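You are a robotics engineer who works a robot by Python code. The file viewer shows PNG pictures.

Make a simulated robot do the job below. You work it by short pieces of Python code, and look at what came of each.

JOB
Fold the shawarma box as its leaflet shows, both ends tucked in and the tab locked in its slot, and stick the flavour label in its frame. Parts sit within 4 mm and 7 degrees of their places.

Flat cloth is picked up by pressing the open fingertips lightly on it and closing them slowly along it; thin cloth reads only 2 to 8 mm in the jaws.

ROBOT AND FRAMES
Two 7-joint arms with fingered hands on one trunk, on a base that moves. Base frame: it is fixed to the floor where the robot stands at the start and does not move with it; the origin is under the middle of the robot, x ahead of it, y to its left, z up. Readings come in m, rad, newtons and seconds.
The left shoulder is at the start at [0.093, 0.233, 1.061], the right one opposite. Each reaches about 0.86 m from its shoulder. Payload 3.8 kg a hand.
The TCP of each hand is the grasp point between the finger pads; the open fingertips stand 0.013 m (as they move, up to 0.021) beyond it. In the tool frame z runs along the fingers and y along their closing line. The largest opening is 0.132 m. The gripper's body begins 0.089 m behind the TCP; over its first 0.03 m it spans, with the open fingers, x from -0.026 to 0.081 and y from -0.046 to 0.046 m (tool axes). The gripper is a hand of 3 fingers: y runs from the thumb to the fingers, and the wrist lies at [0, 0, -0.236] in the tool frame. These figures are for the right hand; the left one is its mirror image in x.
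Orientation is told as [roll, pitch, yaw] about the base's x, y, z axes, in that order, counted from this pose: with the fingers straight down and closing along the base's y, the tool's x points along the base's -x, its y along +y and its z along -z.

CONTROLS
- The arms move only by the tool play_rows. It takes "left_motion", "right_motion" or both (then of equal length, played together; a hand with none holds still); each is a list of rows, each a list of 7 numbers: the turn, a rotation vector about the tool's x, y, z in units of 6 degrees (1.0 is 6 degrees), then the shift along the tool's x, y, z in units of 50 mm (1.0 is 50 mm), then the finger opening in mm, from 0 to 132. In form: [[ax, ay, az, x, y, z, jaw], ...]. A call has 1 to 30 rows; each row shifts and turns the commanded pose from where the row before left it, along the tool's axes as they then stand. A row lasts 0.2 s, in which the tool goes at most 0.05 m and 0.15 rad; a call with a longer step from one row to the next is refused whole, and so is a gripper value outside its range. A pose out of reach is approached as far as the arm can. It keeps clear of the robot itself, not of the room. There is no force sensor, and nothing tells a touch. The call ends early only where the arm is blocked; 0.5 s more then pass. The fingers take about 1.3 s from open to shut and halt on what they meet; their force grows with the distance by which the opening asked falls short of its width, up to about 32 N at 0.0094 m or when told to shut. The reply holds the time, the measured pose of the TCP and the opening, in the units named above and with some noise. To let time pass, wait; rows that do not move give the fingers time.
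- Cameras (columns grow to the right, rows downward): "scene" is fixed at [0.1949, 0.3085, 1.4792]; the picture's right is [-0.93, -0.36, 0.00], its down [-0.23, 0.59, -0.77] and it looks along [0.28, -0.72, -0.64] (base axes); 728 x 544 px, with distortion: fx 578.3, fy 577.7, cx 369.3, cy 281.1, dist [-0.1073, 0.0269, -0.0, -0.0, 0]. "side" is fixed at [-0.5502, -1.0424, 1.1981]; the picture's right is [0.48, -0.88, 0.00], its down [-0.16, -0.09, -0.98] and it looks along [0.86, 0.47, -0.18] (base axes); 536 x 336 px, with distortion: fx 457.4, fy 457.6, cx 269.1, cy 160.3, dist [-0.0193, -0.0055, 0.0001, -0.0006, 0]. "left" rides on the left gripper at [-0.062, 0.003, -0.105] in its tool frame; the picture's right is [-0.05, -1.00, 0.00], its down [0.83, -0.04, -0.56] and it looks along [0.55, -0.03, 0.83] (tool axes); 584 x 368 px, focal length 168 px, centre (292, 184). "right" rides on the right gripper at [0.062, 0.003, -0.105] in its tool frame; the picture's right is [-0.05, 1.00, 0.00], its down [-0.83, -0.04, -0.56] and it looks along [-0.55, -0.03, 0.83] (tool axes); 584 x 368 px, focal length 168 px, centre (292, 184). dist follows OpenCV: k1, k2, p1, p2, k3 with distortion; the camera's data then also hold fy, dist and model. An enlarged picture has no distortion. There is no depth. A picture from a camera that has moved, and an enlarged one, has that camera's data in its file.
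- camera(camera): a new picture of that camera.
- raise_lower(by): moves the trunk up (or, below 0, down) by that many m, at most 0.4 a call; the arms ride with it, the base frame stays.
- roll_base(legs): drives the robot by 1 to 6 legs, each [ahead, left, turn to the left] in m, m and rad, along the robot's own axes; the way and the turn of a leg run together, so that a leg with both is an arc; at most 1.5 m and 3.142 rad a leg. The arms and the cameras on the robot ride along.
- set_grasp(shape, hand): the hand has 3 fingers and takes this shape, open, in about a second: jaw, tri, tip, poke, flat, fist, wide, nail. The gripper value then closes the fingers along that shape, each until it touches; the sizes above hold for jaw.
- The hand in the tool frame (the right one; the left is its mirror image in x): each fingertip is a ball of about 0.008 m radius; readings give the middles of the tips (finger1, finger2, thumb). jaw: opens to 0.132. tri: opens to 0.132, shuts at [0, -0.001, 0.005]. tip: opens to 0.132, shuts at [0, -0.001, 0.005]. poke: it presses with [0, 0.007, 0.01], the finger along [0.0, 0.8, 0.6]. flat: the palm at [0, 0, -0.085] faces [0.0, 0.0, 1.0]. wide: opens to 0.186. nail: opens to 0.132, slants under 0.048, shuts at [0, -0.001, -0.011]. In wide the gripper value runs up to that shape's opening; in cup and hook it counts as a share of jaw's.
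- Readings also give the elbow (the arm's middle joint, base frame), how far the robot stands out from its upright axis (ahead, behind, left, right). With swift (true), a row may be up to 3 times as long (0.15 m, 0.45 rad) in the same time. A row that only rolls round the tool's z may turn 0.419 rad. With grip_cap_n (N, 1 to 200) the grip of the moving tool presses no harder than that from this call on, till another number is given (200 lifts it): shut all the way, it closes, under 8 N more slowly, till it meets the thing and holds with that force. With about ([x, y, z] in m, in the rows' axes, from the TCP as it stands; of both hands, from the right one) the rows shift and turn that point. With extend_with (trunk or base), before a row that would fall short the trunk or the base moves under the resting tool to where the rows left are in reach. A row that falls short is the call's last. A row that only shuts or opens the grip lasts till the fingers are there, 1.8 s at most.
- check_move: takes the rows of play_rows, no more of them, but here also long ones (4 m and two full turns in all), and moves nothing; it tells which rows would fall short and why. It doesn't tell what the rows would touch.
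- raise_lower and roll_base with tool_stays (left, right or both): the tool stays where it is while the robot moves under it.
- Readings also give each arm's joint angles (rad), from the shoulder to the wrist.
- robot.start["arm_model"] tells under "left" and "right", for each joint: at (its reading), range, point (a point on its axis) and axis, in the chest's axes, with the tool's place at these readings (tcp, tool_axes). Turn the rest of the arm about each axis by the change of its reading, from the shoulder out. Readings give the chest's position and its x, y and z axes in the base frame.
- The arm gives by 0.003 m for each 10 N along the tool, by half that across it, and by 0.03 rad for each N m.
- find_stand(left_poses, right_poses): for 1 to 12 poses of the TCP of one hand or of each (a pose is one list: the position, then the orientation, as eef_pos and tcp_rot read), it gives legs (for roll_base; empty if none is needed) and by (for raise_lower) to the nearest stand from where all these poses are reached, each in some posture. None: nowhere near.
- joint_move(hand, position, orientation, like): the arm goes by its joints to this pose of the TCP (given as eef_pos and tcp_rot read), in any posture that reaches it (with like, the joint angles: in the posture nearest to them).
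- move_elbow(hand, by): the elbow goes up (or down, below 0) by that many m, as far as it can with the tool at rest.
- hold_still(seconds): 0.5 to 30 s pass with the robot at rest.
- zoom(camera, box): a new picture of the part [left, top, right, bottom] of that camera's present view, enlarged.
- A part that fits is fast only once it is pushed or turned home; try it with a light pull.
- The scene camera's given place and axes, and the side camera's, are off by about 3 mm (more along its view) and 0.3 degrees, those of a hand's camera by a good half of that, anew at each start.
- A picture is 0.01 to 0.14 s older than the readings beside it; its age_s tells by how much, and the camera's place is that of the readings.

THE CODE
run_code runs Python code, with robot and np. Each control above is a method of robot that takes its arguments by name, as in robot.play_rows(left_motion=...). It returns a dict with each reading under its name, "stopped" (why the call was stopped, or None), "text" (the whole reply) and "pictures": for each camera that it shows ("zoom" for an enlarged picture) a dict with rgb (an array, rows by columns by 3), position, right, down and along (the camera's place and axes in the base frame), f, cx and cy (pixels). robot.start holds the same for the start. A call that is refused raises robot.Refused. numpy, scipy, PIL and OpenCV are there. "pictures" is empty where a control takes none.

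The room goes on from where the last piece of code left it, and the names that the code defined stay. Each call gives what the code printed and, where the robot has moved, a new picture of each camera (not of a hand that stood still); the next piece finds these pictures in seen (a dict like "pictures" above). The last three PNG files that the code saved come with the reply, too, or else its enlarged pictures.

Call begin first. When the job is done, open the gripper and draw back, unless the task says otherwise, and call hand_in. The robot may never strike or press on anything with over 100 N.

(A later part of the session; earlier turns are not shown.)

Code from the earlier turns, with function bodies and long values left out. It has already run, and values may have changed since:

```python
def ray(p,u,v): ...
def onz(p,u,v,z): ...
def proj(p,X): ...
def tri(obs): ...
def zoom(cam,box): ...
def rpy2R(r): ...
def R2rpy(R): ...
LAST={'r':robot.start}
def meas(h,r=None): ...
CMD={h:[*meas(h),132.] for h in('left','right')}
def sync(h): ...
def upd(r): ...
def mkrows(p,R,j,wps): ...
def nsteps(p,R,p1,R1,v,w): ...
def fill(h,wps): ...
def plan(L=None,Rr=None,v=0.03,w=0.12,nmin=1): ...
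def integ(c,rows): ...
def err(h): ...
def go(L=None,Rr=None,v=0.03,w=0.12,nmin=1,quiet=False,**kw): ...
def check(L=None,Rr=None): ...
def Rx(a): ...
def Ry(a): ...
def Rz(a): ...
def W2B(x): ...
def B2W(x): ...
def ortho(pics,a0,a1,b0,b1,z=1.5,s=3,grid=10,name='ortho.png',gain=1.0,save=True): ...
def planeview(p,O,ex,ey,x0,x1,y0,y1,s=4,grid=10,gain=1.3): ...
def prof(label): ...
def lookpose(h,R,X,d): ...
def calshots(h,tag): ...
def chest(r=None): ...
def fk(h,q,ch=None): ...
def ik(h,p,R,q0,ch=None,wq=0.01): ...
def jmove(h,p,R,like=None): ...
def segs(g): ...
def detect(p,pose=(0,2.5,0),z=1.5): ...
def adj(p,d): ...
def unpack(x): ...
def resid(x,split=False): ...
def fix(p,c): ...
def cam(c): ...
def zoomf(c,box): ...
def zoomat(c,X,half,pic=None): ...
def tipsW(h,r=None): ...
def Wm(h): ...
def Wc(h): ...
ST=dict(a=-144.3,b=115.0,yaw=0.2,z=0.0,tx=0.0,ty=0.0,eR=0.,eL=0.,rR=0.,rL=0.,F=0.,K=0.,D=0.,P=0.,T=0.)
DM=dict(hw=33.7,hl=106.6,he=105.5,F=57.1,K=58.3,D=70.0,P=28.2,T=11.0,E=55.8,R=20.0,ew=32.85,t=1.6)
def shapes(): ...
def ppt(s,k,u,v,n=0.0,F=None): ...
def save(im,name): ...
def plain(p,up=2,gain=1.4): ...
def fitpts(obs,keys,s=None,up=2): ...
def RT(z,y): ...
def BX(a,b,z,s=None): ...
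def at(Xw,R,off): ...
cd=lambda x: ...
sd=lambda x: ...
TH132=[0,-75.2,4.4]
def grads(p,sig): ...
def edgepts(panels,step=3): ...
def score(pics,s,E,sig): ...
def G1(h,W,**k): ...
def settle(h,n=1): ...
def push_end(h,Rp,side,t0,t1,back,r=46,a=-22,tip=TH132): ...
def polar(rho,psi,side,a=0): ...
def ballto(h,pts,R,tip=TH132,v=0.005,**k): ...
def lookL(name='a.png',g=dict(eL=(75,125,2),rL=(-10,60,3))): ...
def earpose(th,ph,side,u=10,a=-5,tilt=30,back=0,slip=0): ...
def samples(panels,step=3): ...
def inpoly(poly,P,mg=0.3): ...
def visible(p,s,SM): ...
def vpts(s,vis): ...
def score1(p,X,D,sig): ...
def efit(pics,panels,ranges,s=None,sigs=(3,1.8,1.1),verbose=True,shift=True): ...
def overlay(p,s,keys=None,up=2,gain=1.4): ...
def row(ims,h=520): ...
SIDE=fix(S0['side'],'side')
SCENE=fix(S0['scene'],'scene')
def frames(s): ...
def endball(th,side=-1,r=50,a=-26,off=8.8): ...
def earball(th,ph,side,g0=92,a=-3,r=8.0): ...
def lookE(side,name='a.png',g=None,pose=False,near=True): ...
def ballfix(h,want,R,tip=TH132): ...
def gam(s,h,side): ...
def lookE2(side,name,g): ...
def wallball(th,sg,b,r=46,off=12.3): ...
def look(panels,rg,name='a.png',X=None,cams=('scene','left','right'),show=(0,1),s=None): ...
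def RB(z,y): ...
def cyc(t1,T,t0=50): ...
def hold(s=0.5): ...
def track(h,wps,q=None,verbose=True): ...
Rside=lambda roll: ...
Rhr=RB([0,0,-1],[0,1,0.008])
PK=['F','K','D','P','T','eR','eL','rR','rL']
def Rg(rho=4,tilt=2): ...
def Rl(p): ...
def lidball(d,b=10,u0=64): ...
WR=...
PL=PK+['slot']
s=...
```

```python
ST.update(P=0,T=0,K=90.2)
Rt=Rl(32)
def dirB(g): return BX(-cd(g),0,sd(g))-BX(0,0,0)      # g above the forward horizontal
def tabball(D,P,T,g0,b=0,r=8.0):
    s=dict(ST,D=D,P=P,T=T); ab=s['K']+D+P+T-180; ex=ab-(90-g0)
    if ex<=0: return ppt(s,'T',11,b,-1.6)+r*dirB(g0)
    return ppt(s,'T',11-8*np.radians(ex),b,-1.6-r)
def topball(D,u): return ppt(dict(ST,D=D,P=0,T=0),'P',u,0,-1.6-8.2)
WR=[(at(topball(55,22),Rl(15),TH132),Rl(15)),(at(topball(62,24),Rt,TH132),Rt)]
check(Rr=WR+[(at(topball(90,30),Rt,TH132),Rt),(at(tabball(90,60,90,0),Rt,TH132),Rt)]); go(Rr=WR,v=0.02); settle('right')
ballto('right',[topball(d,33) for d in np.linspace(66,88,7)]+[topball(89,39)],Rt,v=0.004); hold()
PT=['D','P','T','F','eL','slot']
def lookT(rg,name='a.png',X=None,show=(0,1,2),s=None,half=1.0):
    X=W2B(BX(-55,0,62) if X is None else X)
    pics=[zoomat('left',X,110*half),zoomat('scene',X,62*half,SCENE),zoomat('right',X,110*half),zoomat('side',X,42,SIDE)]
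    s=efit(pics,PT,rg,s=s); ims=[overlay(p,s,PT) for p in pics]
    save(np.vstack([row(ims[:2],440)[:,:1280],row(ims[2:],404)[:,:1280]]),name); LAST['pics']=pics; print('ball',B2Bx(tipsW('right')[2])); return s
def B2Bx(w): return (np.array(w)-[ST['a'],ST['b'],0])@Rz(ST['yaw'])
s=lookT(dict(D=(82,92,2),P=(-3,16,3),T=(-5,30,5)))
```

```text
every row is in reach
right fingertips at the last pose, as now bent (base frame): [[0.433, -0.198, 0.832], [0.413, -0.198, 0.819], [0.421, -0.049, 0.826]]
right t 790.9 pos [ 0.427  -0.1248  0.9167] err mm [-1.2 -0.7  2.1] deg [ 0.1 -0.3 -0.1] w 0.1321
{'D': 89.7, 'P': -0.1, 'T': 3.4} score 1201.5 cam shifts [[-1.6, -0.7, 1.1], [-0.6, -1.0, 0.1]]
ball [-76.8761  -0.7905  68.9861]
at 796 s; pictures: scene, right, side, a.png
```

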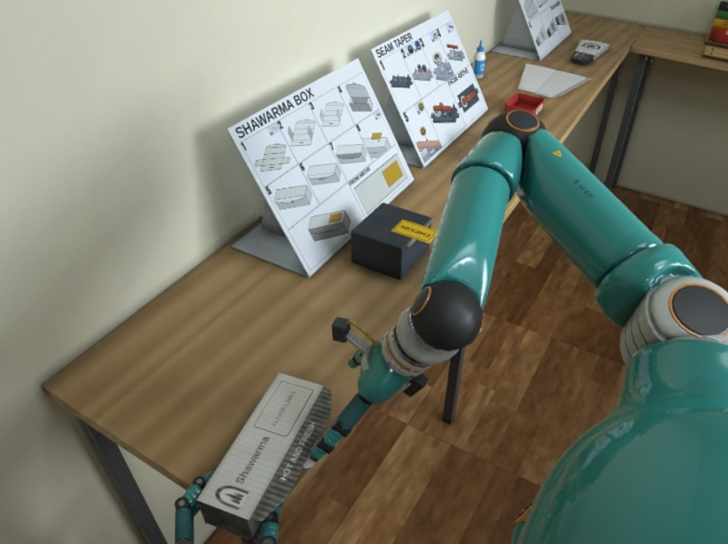

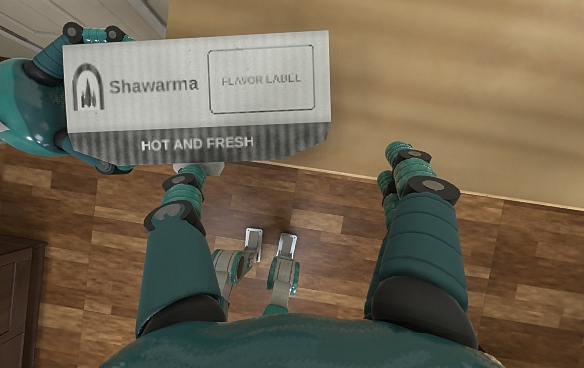

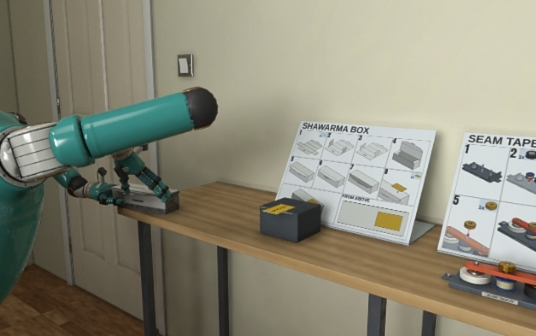

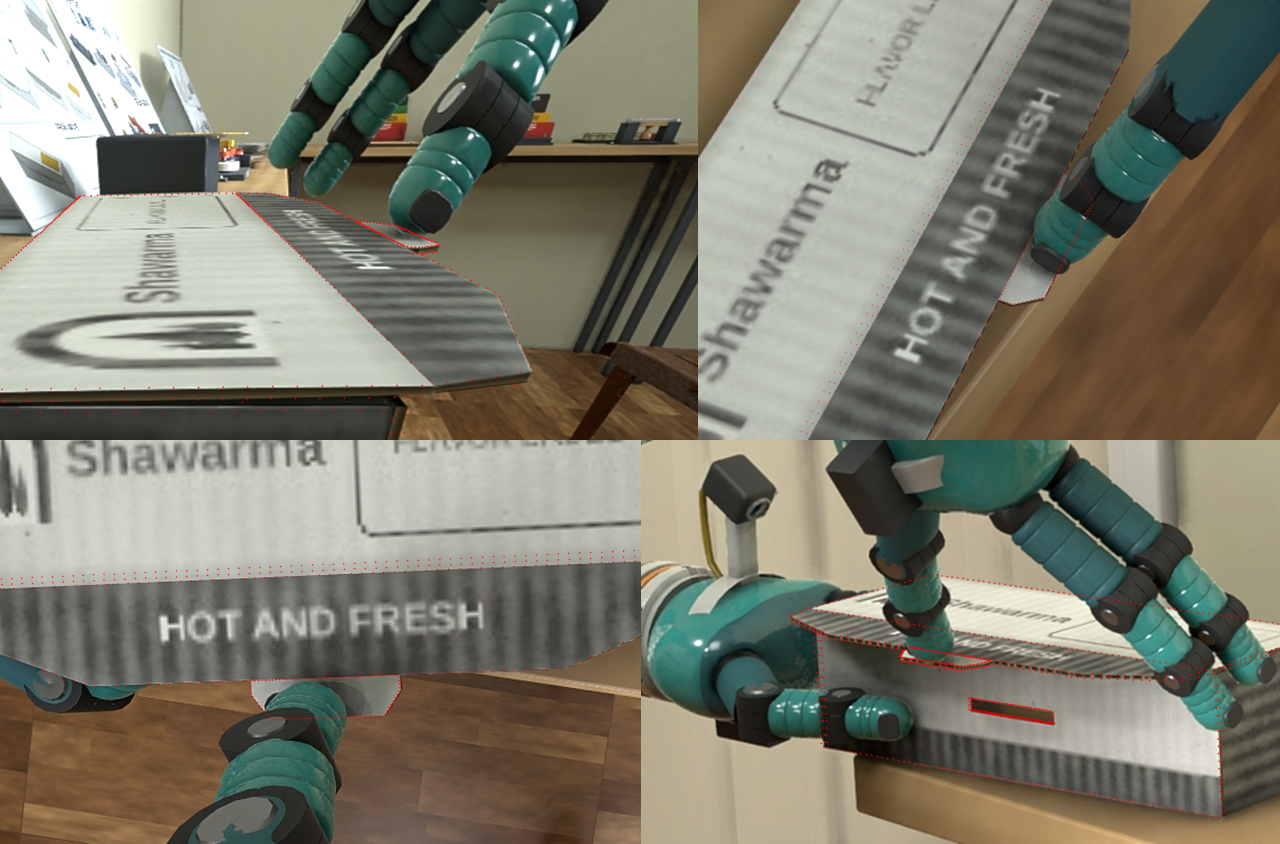

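```python
ballto('right',[tabball(89.5,0,3,g) for g in (80,70,60,52)],Rt,v=0.0015)
ballto('right',[tabball(90,2+6*t,8+20*t,52,r=7.6) for t in np.linspace(0,1,5)],Rt,v=0.0012); hold()
s=lookT(dict(D=(84,92,2),P=(-3,20,2),T=(-5,50,4)),'a.png')
```

```text
{'D': 87.8, 'P': 18.0, 'T': 9.8} score 768.6 cam shifts [[0.4, -0.8, -1.1], [-0.7, -2.6, 1.5]]
ball [-77.1604  -0.1669  55.2853]
at 801 s; pictures: scene, right, side, a.png
```

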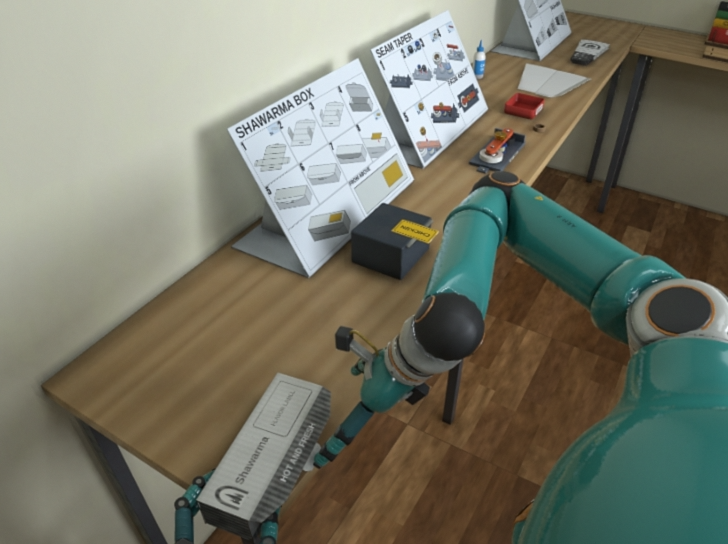

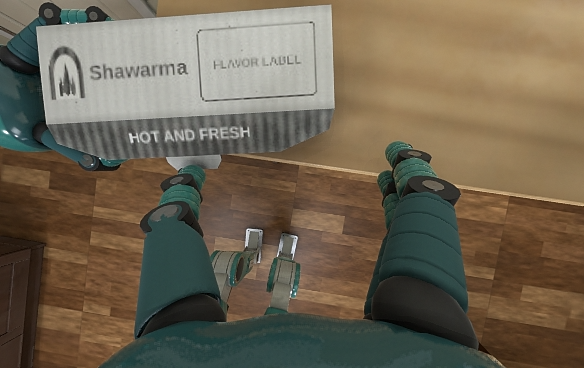

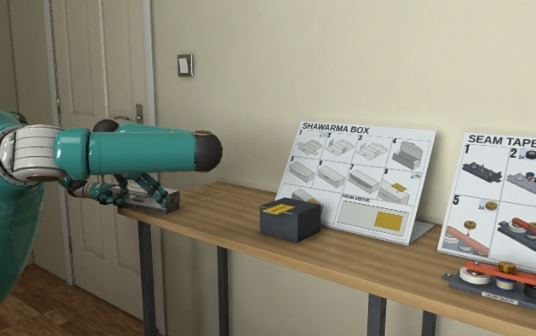

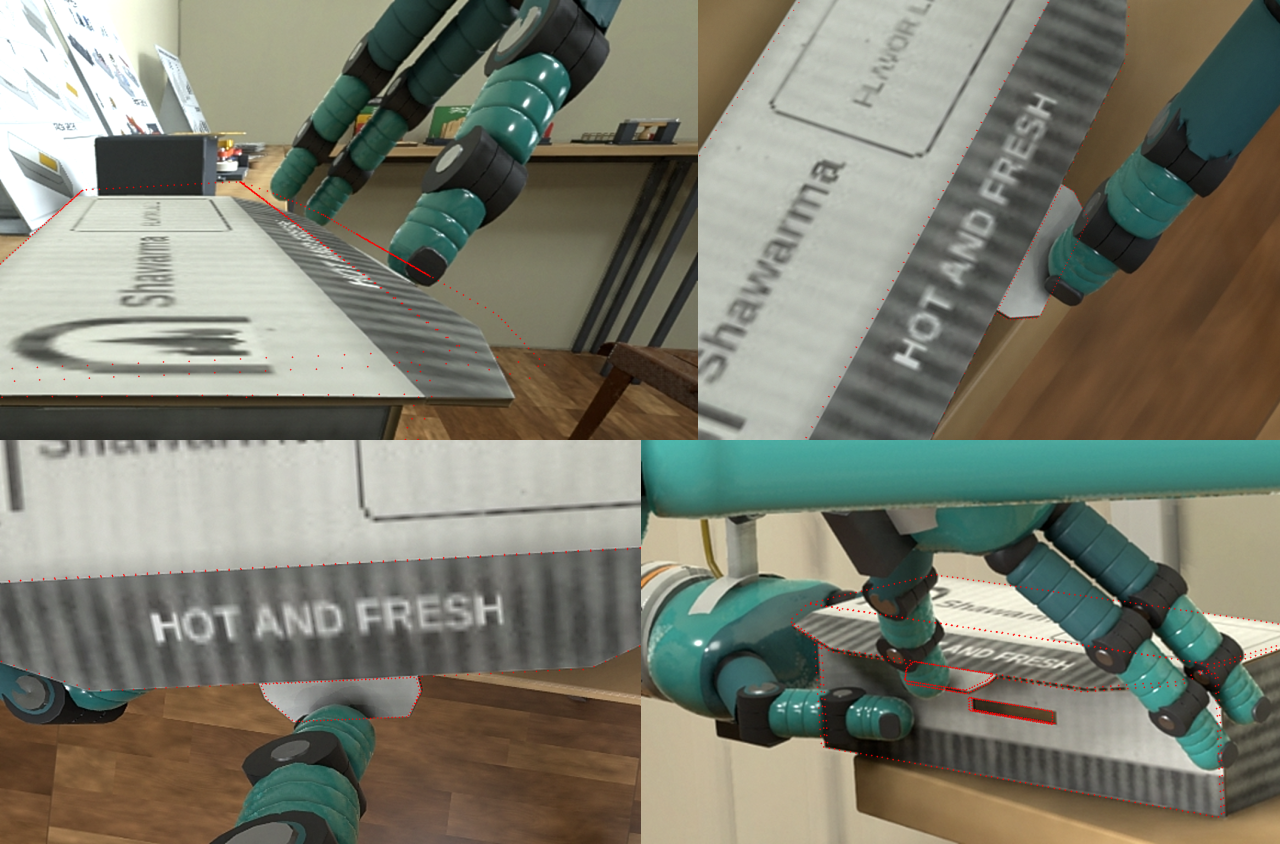

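```python
pics=LAST['pics']
s=efit(pics,PT,dict(P=(4,24,2),T=(0,44,4),D=None,K=None,a=None,ty=None),s=dict(ST,D=91,a=ST['a']+0.5))
def showT(pics,s,name):
    ims=[overlay(p,s,PT) for p in pics]; save(np.vstack([row(ims[:2],440)[:,:1280],row(ims[2:],404)[:,:1280]]),name)
showT(pics,s,'a.png'); print(LAST['r']['right_joint angles'],B2W(LAST['r']['right_elbow']),LAST['r']['left_fingertips'],err('left'))
```

```text
{'P': 5.9, 'T': 19.8, 'D': 93.4, 'K': 88.2, 'a': -102.9, 'ty': 0.1} score 1206.5 cam shifts [[-1.0, -0.1, 0.9], [-0.3, -1.2, -0.9]]
[1.775, 1.052, -1.093, 2.506, -2.101, 1.684, 0.035] [-239.5746 -290.6168  237.2   ] [[-0.0125, 0.0432, 0.0067], [0.0117, 0.0421, 0.0051], [-0.0003, -0.04, 0.0043]] (array([-0.1987, -1.1877, -0.557 ]), array([0.0708, 0.3148, 0.3867]))
at 801 s; pictures: a.png
```

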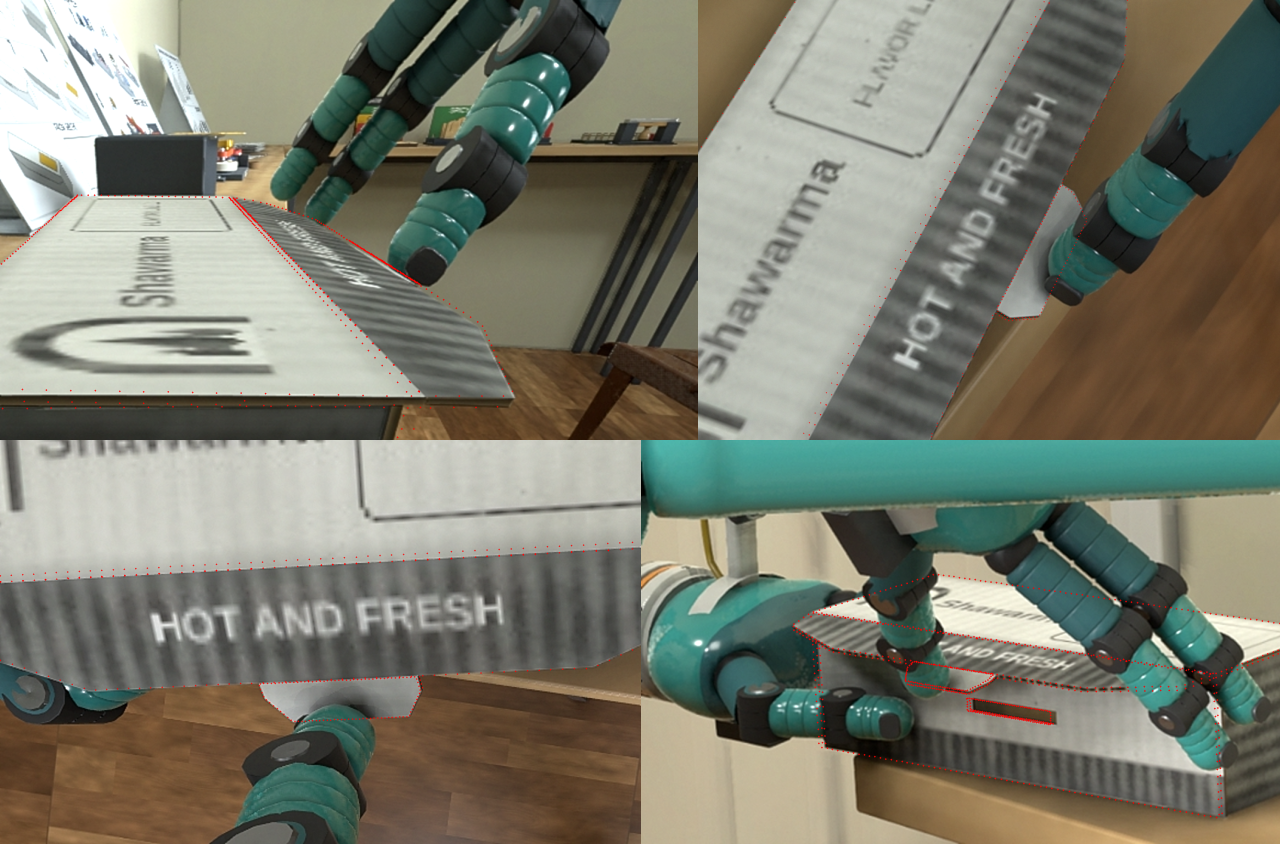

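```python
S1=dict(ST); ST.update(K=88.5,a=-102.4)
ballto('right',[tabball(93,7+2*t,27+28*t,50,r=7.7) for t in np.linspace(0,1,6)],Rt,v=0.0012); hold()
s=lookT(dict(P=(2,24,2),T=(24,64,4),D=None,K=None),'a.png',s=dict(ST,D=93))
hold(12)
c=B2Bx(tipsW('right')[2])
ballto('right',[tabball(93,9-6*t,52-24*t,50,r=8.5) for t in np.linspace(0,1,4)]+[BX(-95,0,62),BX(-100,0,85)],Rt,v=0.004); hold(1)
ST.update(K=90,a=-102.2)
s=lookT(dict(D=(64,80,2),P=(-2,12,3),T=(15,50,4),K=None),'b.png',X=BX(-55,0,80)); ST.update(s)
```

```text
{'P': 8.0, 'T': 52.0, 'D': 93.6, 'K': 87.9} score 985.6 cam shifts [[1.3, 0.6, -1.9], [-0.0, -1.9, -0.7]]
ball [-73.2963   1.3966  48.9512]
{'D': 71.0, 'P': 1.2, 'T': 31.3, 'K': 89.9} score 913.2 cam shifts [[-1.8, -0.8, 0.9], [0.2, -1.7, 1.4]]
ball [-84.5096   1.343   60.7022]
at 818 s; pictures: scene, right, side, a.png, b.png
```

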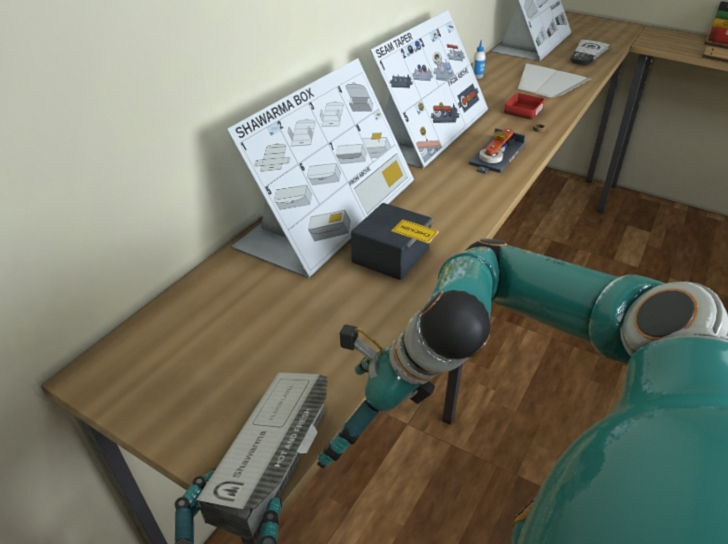

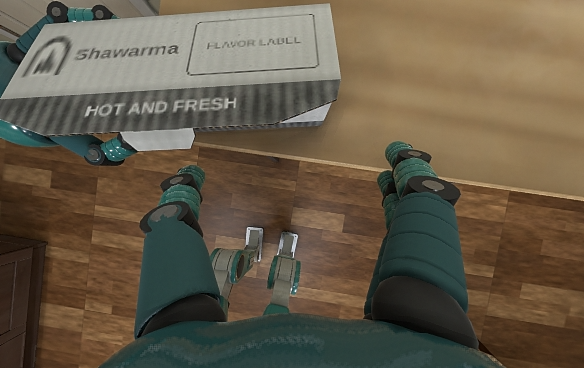

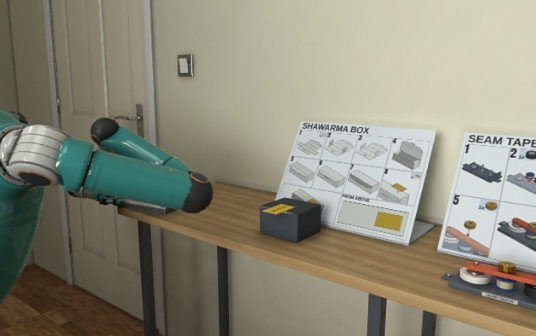

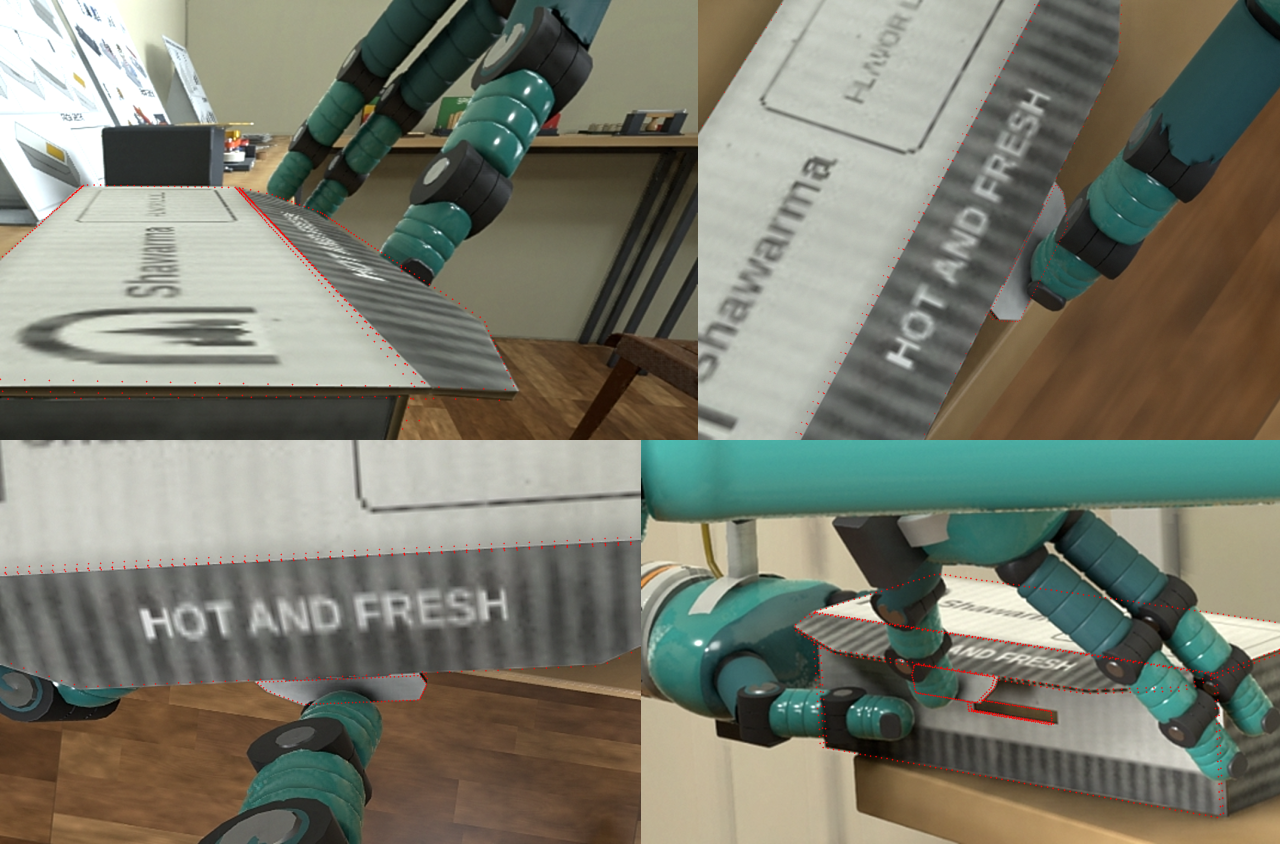

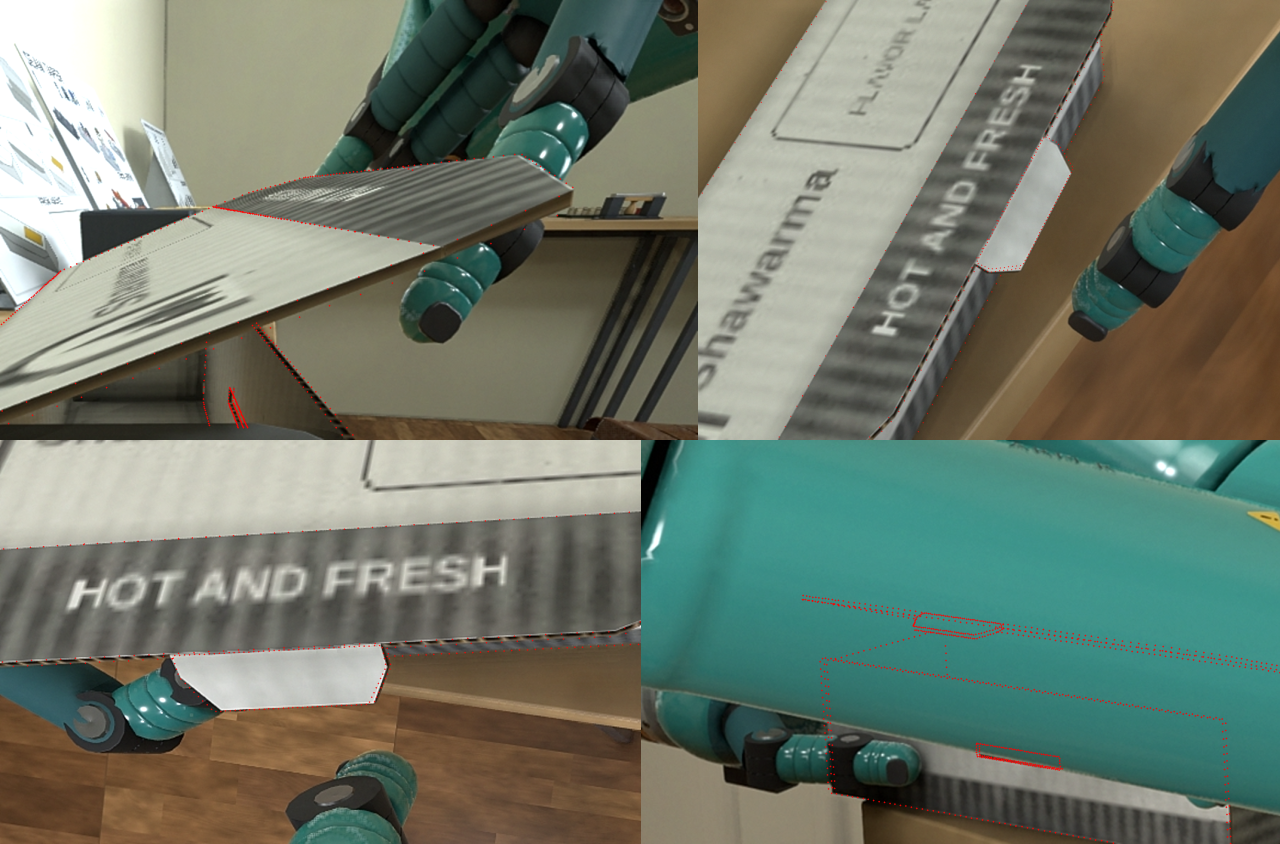

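```python
import inspect
sync('right')
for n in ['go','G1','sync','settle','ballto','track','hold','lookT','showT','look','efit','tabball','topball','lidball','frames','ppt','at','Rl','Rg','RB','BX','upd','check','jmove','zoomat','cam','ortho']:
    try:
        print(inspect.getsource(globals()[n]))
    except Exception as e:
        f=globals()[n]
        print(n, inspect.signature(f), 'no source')
print(ST); print(DM)
```

```text
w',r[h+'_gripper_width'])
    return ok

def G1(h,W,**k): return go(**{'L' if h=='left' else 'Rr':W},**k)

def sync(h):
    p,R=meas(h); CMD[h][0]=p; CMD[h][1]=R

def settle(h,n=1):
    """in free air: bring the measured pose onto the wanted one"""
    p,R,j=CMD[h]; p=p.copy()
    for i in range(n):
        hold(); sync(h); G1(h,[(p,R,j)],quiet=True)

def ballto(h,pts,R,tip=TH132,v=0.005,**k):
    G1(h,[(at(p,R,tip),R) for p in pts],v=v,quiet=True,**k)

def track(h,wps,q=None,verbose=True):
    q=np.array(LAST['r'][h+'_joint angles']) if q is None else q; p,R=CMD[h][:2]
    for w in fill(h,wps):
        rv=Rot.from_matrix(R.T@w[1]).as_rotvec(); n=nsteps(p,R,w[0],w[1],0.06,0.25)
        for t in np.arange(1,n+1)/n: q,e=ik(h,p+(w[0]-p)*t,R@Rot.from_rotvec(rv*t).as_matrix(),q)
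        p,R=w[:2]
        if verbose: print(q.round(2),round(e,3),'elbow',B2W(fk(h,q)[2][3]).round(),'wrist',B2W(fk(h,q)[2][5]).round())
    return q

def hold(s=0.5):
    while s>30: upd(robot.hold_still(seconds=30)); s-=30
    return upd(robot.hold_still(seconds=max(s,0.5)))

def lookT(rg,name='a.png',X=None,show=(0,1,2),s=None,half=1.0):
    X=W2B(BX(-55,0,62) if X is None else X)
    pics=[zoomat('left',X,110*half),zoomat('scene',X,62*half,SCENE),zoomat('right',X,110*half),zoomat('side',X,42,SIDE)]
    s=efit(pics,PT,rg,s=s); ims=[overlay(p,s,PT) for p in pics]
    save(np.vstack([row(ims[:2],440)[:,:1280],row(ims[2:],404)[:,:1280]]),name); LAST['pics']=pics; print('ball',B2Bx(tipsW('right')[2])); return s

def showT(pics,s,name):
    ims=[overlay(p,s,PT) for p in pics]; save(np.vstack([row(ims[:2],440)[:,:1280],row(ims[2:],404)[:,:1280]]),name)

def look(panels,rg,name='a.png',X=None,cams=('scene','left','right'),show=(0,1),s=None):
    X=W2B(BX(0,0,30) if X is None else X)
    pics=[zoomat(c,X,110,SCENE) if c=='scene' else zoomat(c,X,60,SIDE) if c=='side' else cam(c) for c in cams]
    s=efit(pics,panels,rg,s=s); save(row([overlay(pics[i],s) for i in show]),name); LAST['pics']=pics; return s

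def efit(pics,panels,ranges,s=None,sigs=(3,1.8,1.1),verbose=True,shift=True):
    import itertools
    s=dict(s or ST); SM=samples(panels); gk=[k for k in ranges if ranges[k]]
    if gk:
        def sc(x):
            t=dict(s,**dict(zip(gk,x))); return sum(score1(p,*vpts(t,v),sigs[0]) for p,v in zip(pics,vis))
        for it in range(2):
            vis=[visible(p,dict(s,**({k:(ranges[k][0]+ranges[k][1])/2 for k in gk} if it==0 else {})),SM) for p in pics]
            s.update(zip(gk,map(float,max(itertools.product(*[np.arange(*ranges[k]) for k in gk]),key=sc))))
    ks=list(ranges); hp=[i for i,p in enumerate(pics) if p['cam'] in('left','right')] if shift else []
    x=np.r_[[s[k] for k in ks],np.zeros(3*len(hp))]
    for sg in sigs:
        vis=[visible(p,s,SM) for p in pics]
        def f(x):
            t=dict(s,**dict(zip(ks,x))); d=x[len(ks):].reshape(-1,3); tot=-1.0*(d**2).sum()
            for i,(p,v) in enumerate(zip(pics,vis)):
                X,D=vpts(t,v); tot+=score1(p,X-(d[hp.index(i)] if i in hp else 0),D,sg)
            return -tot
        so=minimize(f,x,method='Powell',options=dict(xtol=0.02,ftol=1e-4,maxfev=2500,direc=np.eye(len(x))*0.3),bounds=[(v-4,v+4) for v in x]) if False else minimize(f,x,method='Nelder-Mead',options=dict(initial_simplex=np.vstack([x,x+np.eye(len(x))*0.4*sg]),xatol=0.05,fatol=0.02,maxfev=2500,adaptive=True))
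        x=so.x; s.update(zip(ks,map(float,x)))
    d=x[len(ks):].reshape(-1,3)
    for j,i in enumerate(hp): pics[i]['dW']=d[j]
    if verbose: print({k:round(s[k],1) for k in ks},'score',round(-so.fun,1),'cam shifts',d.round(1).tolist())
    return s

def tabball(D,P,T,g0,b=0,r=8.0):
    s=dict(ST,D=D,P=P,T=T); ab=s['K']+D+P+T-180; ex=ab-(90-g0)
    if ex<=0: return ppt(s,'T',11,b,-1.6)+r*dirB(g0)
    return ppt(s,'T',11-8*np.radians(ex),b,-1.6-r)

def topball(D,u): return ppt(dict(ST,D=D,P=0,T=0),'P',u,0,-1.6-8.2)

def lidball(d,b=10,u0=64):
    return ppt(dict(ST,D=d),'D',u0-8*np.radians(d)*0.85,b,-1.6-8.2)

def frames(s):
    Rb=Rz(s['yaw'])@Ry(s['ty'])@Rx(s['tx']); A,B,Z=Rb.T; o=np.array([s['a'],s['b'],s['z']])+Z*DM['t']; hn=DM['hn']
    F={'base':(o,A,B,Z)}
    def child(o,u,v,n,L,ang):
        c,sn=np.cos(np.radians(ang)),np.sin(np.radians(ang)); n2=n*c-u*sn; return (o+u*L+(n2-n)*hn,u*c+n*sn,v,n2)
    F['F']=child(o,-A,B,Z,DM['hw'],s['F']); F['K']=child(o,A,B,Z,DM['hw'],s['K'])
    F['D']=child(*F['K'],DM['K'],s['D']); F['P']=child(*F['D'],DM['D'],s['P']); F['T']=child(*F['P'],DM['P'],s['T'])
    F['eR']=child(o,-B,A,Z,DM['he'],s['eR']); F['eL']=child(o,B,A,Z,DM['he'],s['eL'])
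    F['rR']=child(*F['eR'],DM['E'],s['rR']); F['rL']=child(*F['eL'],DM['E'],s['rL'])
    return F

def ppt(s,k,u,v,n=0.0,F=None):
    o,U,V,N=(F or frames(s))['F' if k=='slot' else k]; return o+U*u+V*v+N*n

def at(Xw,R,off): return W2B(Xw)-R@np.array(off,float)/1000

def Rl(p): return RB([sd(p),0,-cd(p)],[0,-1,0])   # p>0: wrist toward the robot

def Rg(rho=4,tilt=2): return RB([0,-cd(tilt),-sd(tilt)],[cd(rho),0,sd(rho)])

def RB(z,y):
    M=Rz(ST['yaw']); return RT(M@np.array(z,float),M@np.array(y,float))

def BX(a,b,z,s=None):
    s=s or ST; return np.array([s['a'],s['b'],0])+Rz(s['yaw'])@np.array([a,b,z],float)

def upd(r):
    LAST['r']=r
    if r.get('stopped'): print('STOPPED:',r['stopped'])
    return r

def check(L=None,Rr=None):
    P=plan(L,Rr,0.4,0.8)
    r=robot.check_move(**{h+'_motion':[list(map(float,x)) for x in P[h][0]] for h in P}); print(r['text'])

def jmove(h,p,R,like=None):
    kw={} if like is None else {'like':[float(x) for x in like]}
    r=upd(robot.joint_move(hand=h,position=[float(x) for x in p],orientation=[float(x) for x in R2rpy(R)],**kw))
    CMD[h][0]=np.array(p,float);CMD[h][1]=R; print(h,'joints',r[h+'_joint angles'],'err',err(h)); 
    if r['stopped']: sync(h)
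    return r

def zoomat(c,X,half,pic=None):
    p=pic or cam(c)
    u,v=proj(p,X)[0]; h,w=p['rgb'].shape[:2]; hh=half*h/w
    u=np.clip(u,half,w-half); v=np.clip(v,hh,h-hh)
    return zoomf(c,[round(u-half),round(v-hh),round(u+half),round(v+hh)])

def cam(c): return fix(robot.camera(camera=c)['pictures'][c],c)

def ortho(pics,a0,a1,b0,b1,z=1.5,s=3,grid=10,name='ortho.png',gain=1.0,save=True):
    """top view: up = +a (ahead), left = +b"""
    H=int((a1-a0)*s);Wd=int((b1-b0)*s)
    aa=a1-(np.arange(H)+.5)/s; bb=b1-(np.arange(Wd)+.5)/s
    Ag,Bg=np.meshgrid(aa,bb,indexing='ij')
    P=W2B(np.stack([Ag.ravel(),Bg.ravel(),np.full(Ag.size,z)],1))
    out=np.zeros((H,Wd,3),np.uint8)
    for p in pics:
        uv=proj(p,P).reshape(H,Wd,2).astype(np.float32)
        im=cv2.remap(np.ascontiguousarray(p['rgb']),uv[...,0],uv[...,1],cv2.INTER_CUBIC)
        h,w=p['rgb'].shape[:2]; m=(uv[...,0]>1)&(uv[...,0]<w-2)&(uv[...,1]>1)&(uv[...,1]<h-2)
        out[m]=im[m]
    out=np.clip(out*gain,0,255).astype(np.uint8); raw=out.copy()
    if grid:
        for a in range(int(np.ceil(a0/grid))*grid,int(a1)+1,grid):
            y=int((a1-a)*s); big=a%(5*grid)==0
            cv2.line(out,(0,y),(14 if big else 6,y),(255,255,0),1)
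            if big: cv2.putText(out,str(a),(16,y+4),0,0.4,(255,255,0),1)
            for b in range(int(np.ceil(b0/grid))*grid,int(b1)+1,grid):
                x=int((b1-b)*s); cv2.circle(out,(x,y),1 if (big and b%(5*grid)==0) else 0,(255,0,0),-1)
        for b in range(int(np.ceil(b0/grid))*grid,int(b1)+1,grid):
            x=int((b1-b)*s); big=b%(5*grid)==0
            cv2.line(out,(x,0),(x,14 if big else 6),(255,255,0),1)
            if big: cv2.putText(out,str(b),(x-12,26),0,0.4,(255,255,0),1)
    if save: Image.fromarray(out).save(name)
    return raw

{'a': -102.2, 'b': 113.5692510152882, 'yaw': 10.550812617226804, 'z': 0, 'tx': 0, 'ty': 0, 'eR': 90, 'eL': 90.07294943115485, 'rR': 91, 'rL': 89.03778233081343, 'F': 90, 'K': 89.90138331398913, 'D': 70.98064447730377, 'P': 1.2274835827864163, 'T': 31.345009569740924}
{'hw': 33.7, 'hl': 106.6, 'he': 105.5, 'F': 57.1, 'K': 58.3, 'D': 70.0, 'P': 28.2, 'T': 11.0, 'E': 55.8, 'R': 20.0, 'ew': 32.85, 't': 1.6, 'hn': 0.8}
at 818 s; pictures: none, as the robot has not moved
```

```python
r=hold()
print(r['text'])
ps=[cam(c) for c in ['scene','side','left','right']]
save(np.vstack([row([ps[0]['rgb'],ps[1]['rgb']],440)[:,:1280],row([ps[2]['rgb'],ps[3]['rgb']],404)[:,:1280]]),'a.png')
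```

```text
time_s: 818.9
left_eef_pos: [0.4733, 0.0171, 0.8233]
left_tcp_rot: [1.053, -1.497, -2.605]
left_gripper_width: 0.0647
left_shape: jaw
left_fingertips: [[-0.0125, 0.0432, 0.0067], [0.0118, 0.0412, 0.0052], [-0.0003, -0.04, 0.0043]]
left_joint angles: [1.777, 1.274, -1.951, 1.874, 0.923, 0.766, 1.798]
left_elbow: [0.3791, 0.4446, 1.0411]
right_eef_pos: [0.3896, -0.123, 0.8639]
right_tcp_rot: [-0.003, 0.554, -3.134]
right_gripper_width: 0.1318
right_shape: jaw
right_fingertips: [[0.0118, 0.074, 0.006], [-0.0122, 0.0743, 0.0049], [-0.0003, -0.0751, 0.0038]]
right_joint angles: [1.464, 0.838, -0.723, 2.512, -2.201, 2.005, -0.154]
right_elbow: [0.2674, -0.3958, 0.9338]
trunk travel left (down, up): [-0.35, 0.132]
robot x, y, heading: [-0.0198, 0.0436, -0.175]
stands out: [0.549, 0.28, 0.546, 0.455]
chest position: [0.0279, 0.0345, 1.0484]
chest axes: [[0.86, -0.1536, -0.4867], [0.1758, 0.9844, 0.0], [0.4791, -0.0856, 0.8736]]
at 819 s; pictures: scene, side, a.png
```

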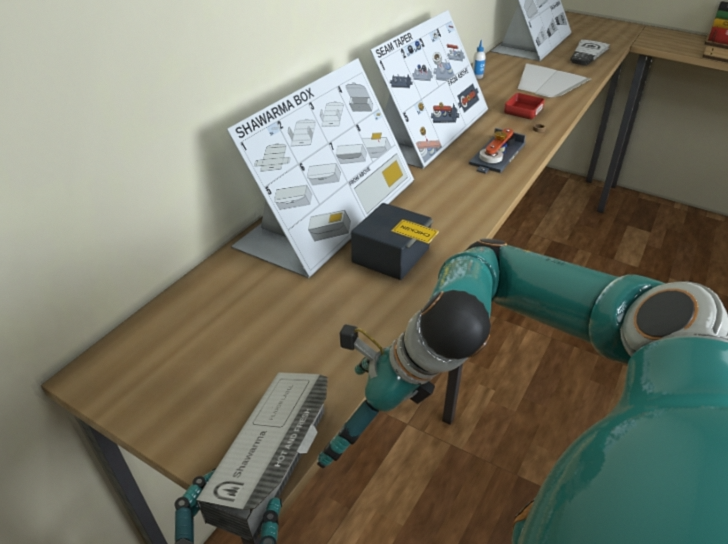

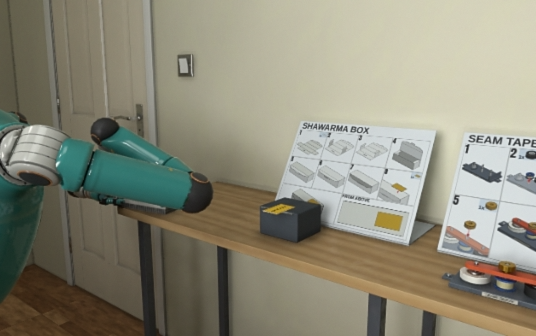

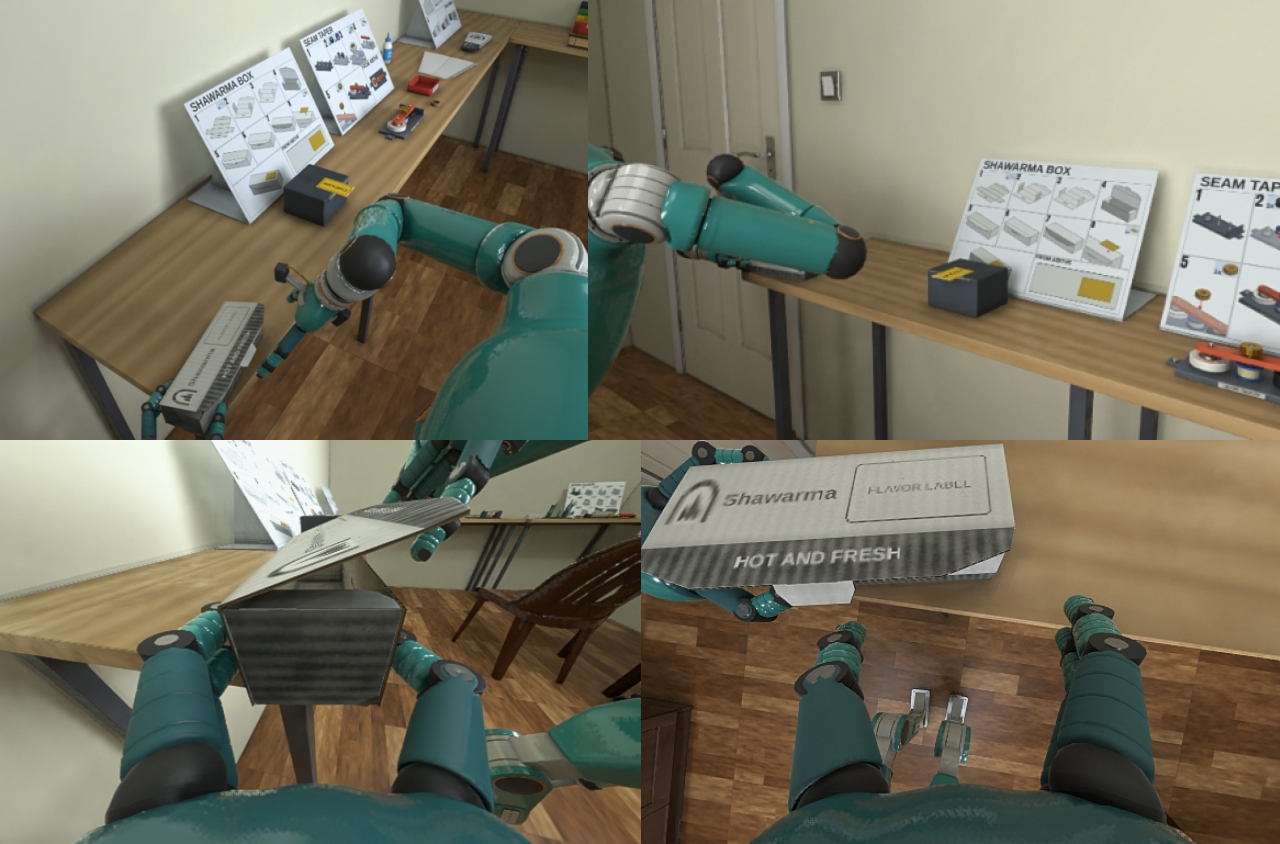

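```python
print(meas('left')[0],CMD['left'][0])
r=upd(robot.roll_base(legs=[[-0.09,0,0]],tool_stays='both'))
print(r['text'])
print(err('left'),err('right'))
```

```text
[0.4733 0.0171 0.8233] [0.4731 0.0174 0.8235]
time_s: 821.4
left_eef_pos: [0.4752, 0.0175, 0.822]
left_tcp_rot: [1.062, -1.497, -2.613]
left_gripper_width: 0.0647
left_shape: jaw
left_fingertips: [[-0.0125, 0.0432, 0.0067], [0.0118, 0.0412, 0.0052], [-0.0003, -0.04, 0.0043]]
left_joint angles: [1.827, 1.108, -1.95, 1.503, 0.836, 0.892, 2.065]
left_elbow: [0.318, 0.4156, 1.033]
right_eef_pos: [0.3899, -0.1233, 0.862]
right_tcp_rot: [-0.003, 0.554, -3.132]
right_gripper_width: 0.1318
right_shape: jaw
right_fingertips: [[0.0118, 0.074, 0.006], [-0.0122, 0.0743, 0.0049], [-0.0003, -0.0751, 0.0038]]
right_joint angles: [1.492, 0.876, -0.721, 2.215, -2.238, 1.805, -0.396]
right_elbow: [0.1797, -0.3876, 0.952]
trunk travel left (down, up): [-0.349, 0.132]
robot x, y, heading: [-0.1049, 0.0606, -0.173]
stands out: [0.64, 0.28, 0.505, 0.462]
chest position: [-0.0591, 0.0503, 1.0491]
chest axes: [[0.8599, -0.1528, -0.487], [0.175, 0.9846, 0.0], [0.4795, -0.0852, 0.8734]]
(array([ 2.1013,  0.1123, -1.457 ]), array([0.0527, 0.3042, 0.3286])) (array([ 0.4, -0.3, -1.9]), array([-0.    ,  0.    ,  0.1146]))
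at 821 s; pictures: scene, side
```

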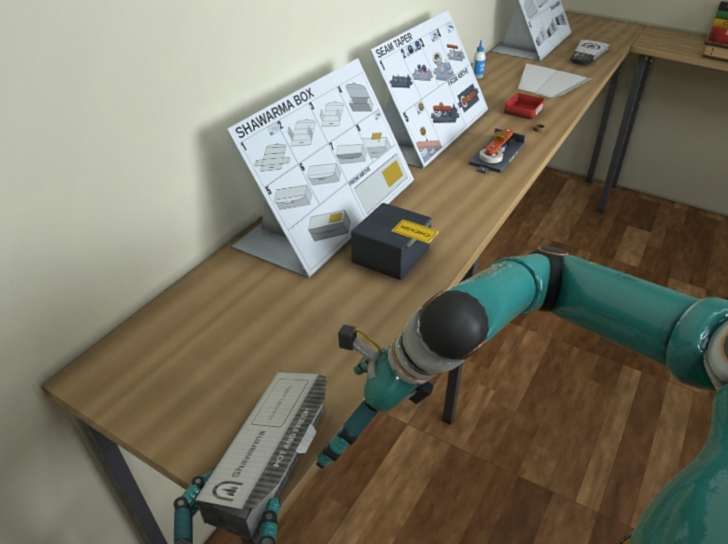

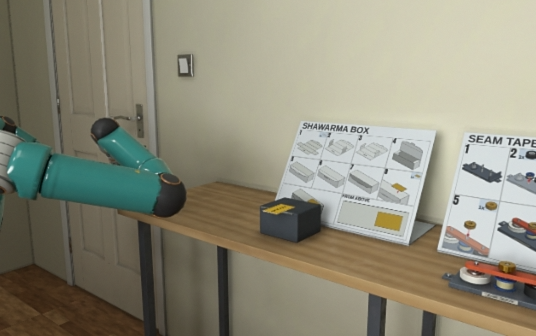

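```python
hold(); sync('left'); sync('right')
Rt=Rl(32)
ballto('right',[BX(-100,0,70),BX(-100,0,88)],Rt,v=0.01)
print(err('right'),LAST['r']['right_joint angles'])
r=upd(robot.move_elbow(hand='right',by=0.2))
print(r['text'])
print(err('right'),err('left'))
```

```text
(array([-0.7697, -0.2104,  1.0686]), array([0.0947, 0.2591, 0.1166])) [1.616, 0.967, -0.78, 2.271, -2.103, 1.784, -0.298]
time_s: 825.0
left_eef_pos: [0.4749, 0.018, 0.8231]
left_tcp_rot: [1.05, -1.497, -2.6]
left_gripper_width: 0.0647
left_shape: jaw
left_fingertips: [[-0.0125, 0.0432, 0.0067], [0.0118, 0.0422, 0.0053], [-0.0003, -0.04, 0.0043]]
left_joint angles: [1.812, 1.11, -1.93, 1.501, 0.822, 0.885, 2.072]
left_elbow: [0.3195, 0.4169, 1.0273]
right_eef_pos: [0.3726, -0.1247, 0.8923]
right_tcp_rot: [0.002, 0.56, -3.133]
right_gripper_width: 0.1318
right_shape: jaw
right_fingertips: [[0.0118, 0.074, 0.006], [-0.0122, 0.0743, 0.0049], [-0.0003, -0.0751, 0.0038]]
right_joint angles: [2.442, 1.169, -1.785, 2.288, -1.922, 1.143, 0.002]
right_elbow: [0.1582, -0.3924, 1.1886]
trunk travel left (down, up): [-0.349, 0.132]
robot x, y, heading: [-0.105, 0.0606, -0.173]
stands out: [0.639, 0.28, 0.506, 0.471]
chest position: [-0.0587, 0.051, 1.0486]
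chest axes: [[0.8606, -0.153, -0.4858], [0.1749, 0.9846, -0.0002], [0.4783, -0.0848, 0.8741]]
(array([-0.8697, -0.1104,  0.5686]), array([-0.0964, -0.0865, -0.1193])) (array([0.1, 0.4, 1.1]), array([-0.0295,  0.0491,  0.0573]))
at 825 s; pictures: scene, right, side
```

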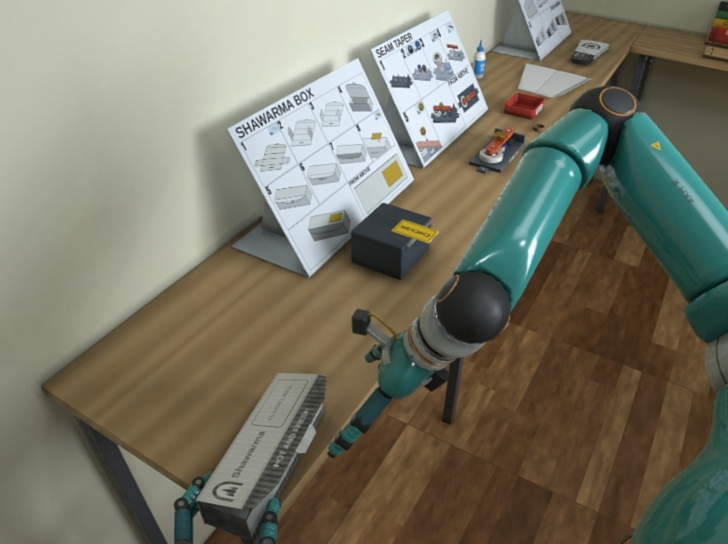

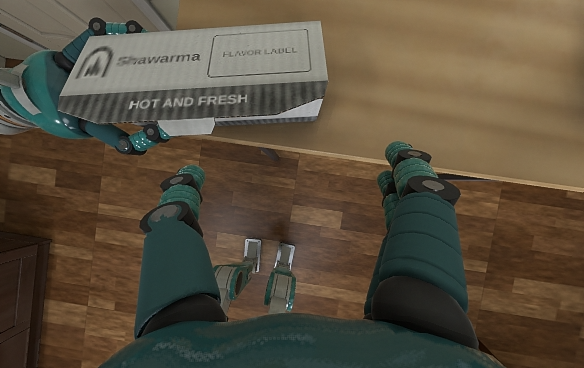

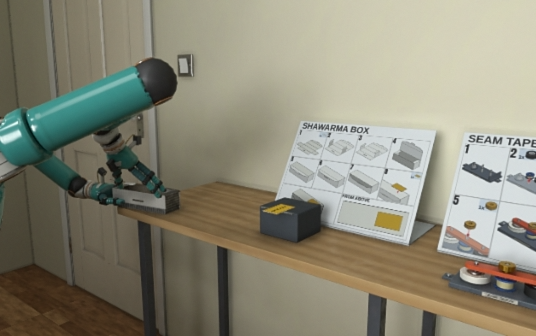

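```python
s=lookT({'a':None,'b':None,'yaw':None,'K':None,'D':None,'P':None,'T':None},X=BX(-50,0,75))
print(s); print(PT)
```

```text
{'a': -100.9, 'b': 114.5, 'yaw': 10.6, 'K': 90.1, 'D': 70.7, 'P': 0.7, 'T': 44.0} score 1439.9 cam shifts [[-0.3, 0.2, 1.3], [-0.6, -0.4, -0.0]]
ball [-101.2816   -0.2118   88.7938]
{'a': -100.86740034401197, 'b': 114.49888401415325, 'yaw': 10.643181077856145, 'z': 0, 'tx': 0, 'ty': 0, 'eR': 90, 'eL': 90.07294943115485, 'rR': 91, 'rL': 89.03778233081343, 'F': 90, 'K': 90.09182648273824, 'D': 70.72377288176581, 'P': 0.6623386247460079, 'T': 44.02955945298836}
['D', 'P', 'T', 'F', 'eL', 'slot']
at 825 s; pictures: a.png
```

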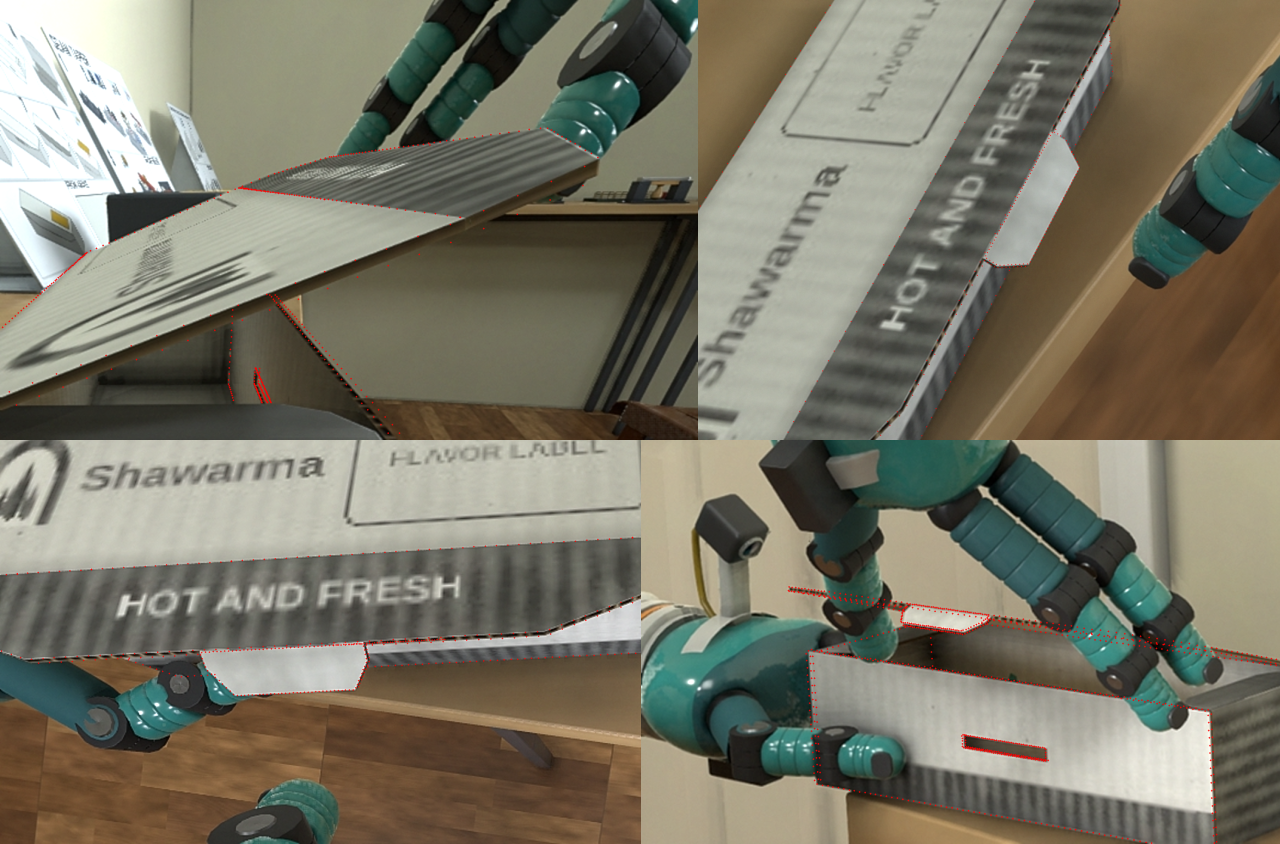

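```python
ST.update(s); Rt=Rl(32)
D0,P0=ST['D'],ST['P']
for T in (44,60,75,90,105,112): print(T,B2Bx(W2B(tabball(D0,P0,T,3))).round(1) if False else (Rz(-ST['yaw'])@(tabball(D0,P0,T,3)-BX(0,0,0))).round(1))
p0=tabball(D0,P0,44,3)
ballto('right',[p0+dirB(3)*6],Rt,v=0.006); settle('right')
print(B2Bx(tipsW('right')[2]))
ballto('right',[tabball(D0,P0,T,3) for T in (44,55,65,75,85)],Rt,v=0.002)
s=lookT({'K':None,'D':None,'P':None,'T':None},X=BX(-50,0,75),s=dict(ST,T=80))
```

```text
44 [-77.5   0.   87.5]
60 [-76.    0.   84.8]
75 [-74.    0.   82.8]
90 [-71.5   0.   81.3]
105 [-68.7   0.   80.5]
112 [-67.4  -0.   80.5]
[-84.6066  -2.1167  88.192 ]
{'K': 89.1, 'D': 71.2, 'P': 1.4, 'T': 75.9} score 1164.5 cam shifts [[-0.3, 0.4, -0.3], [-0.9, -0.4, -0.6]]
ball [-72.1343  -1.0443  81.2292]
at 830 s; pictures: scene, right, side, a.png
```

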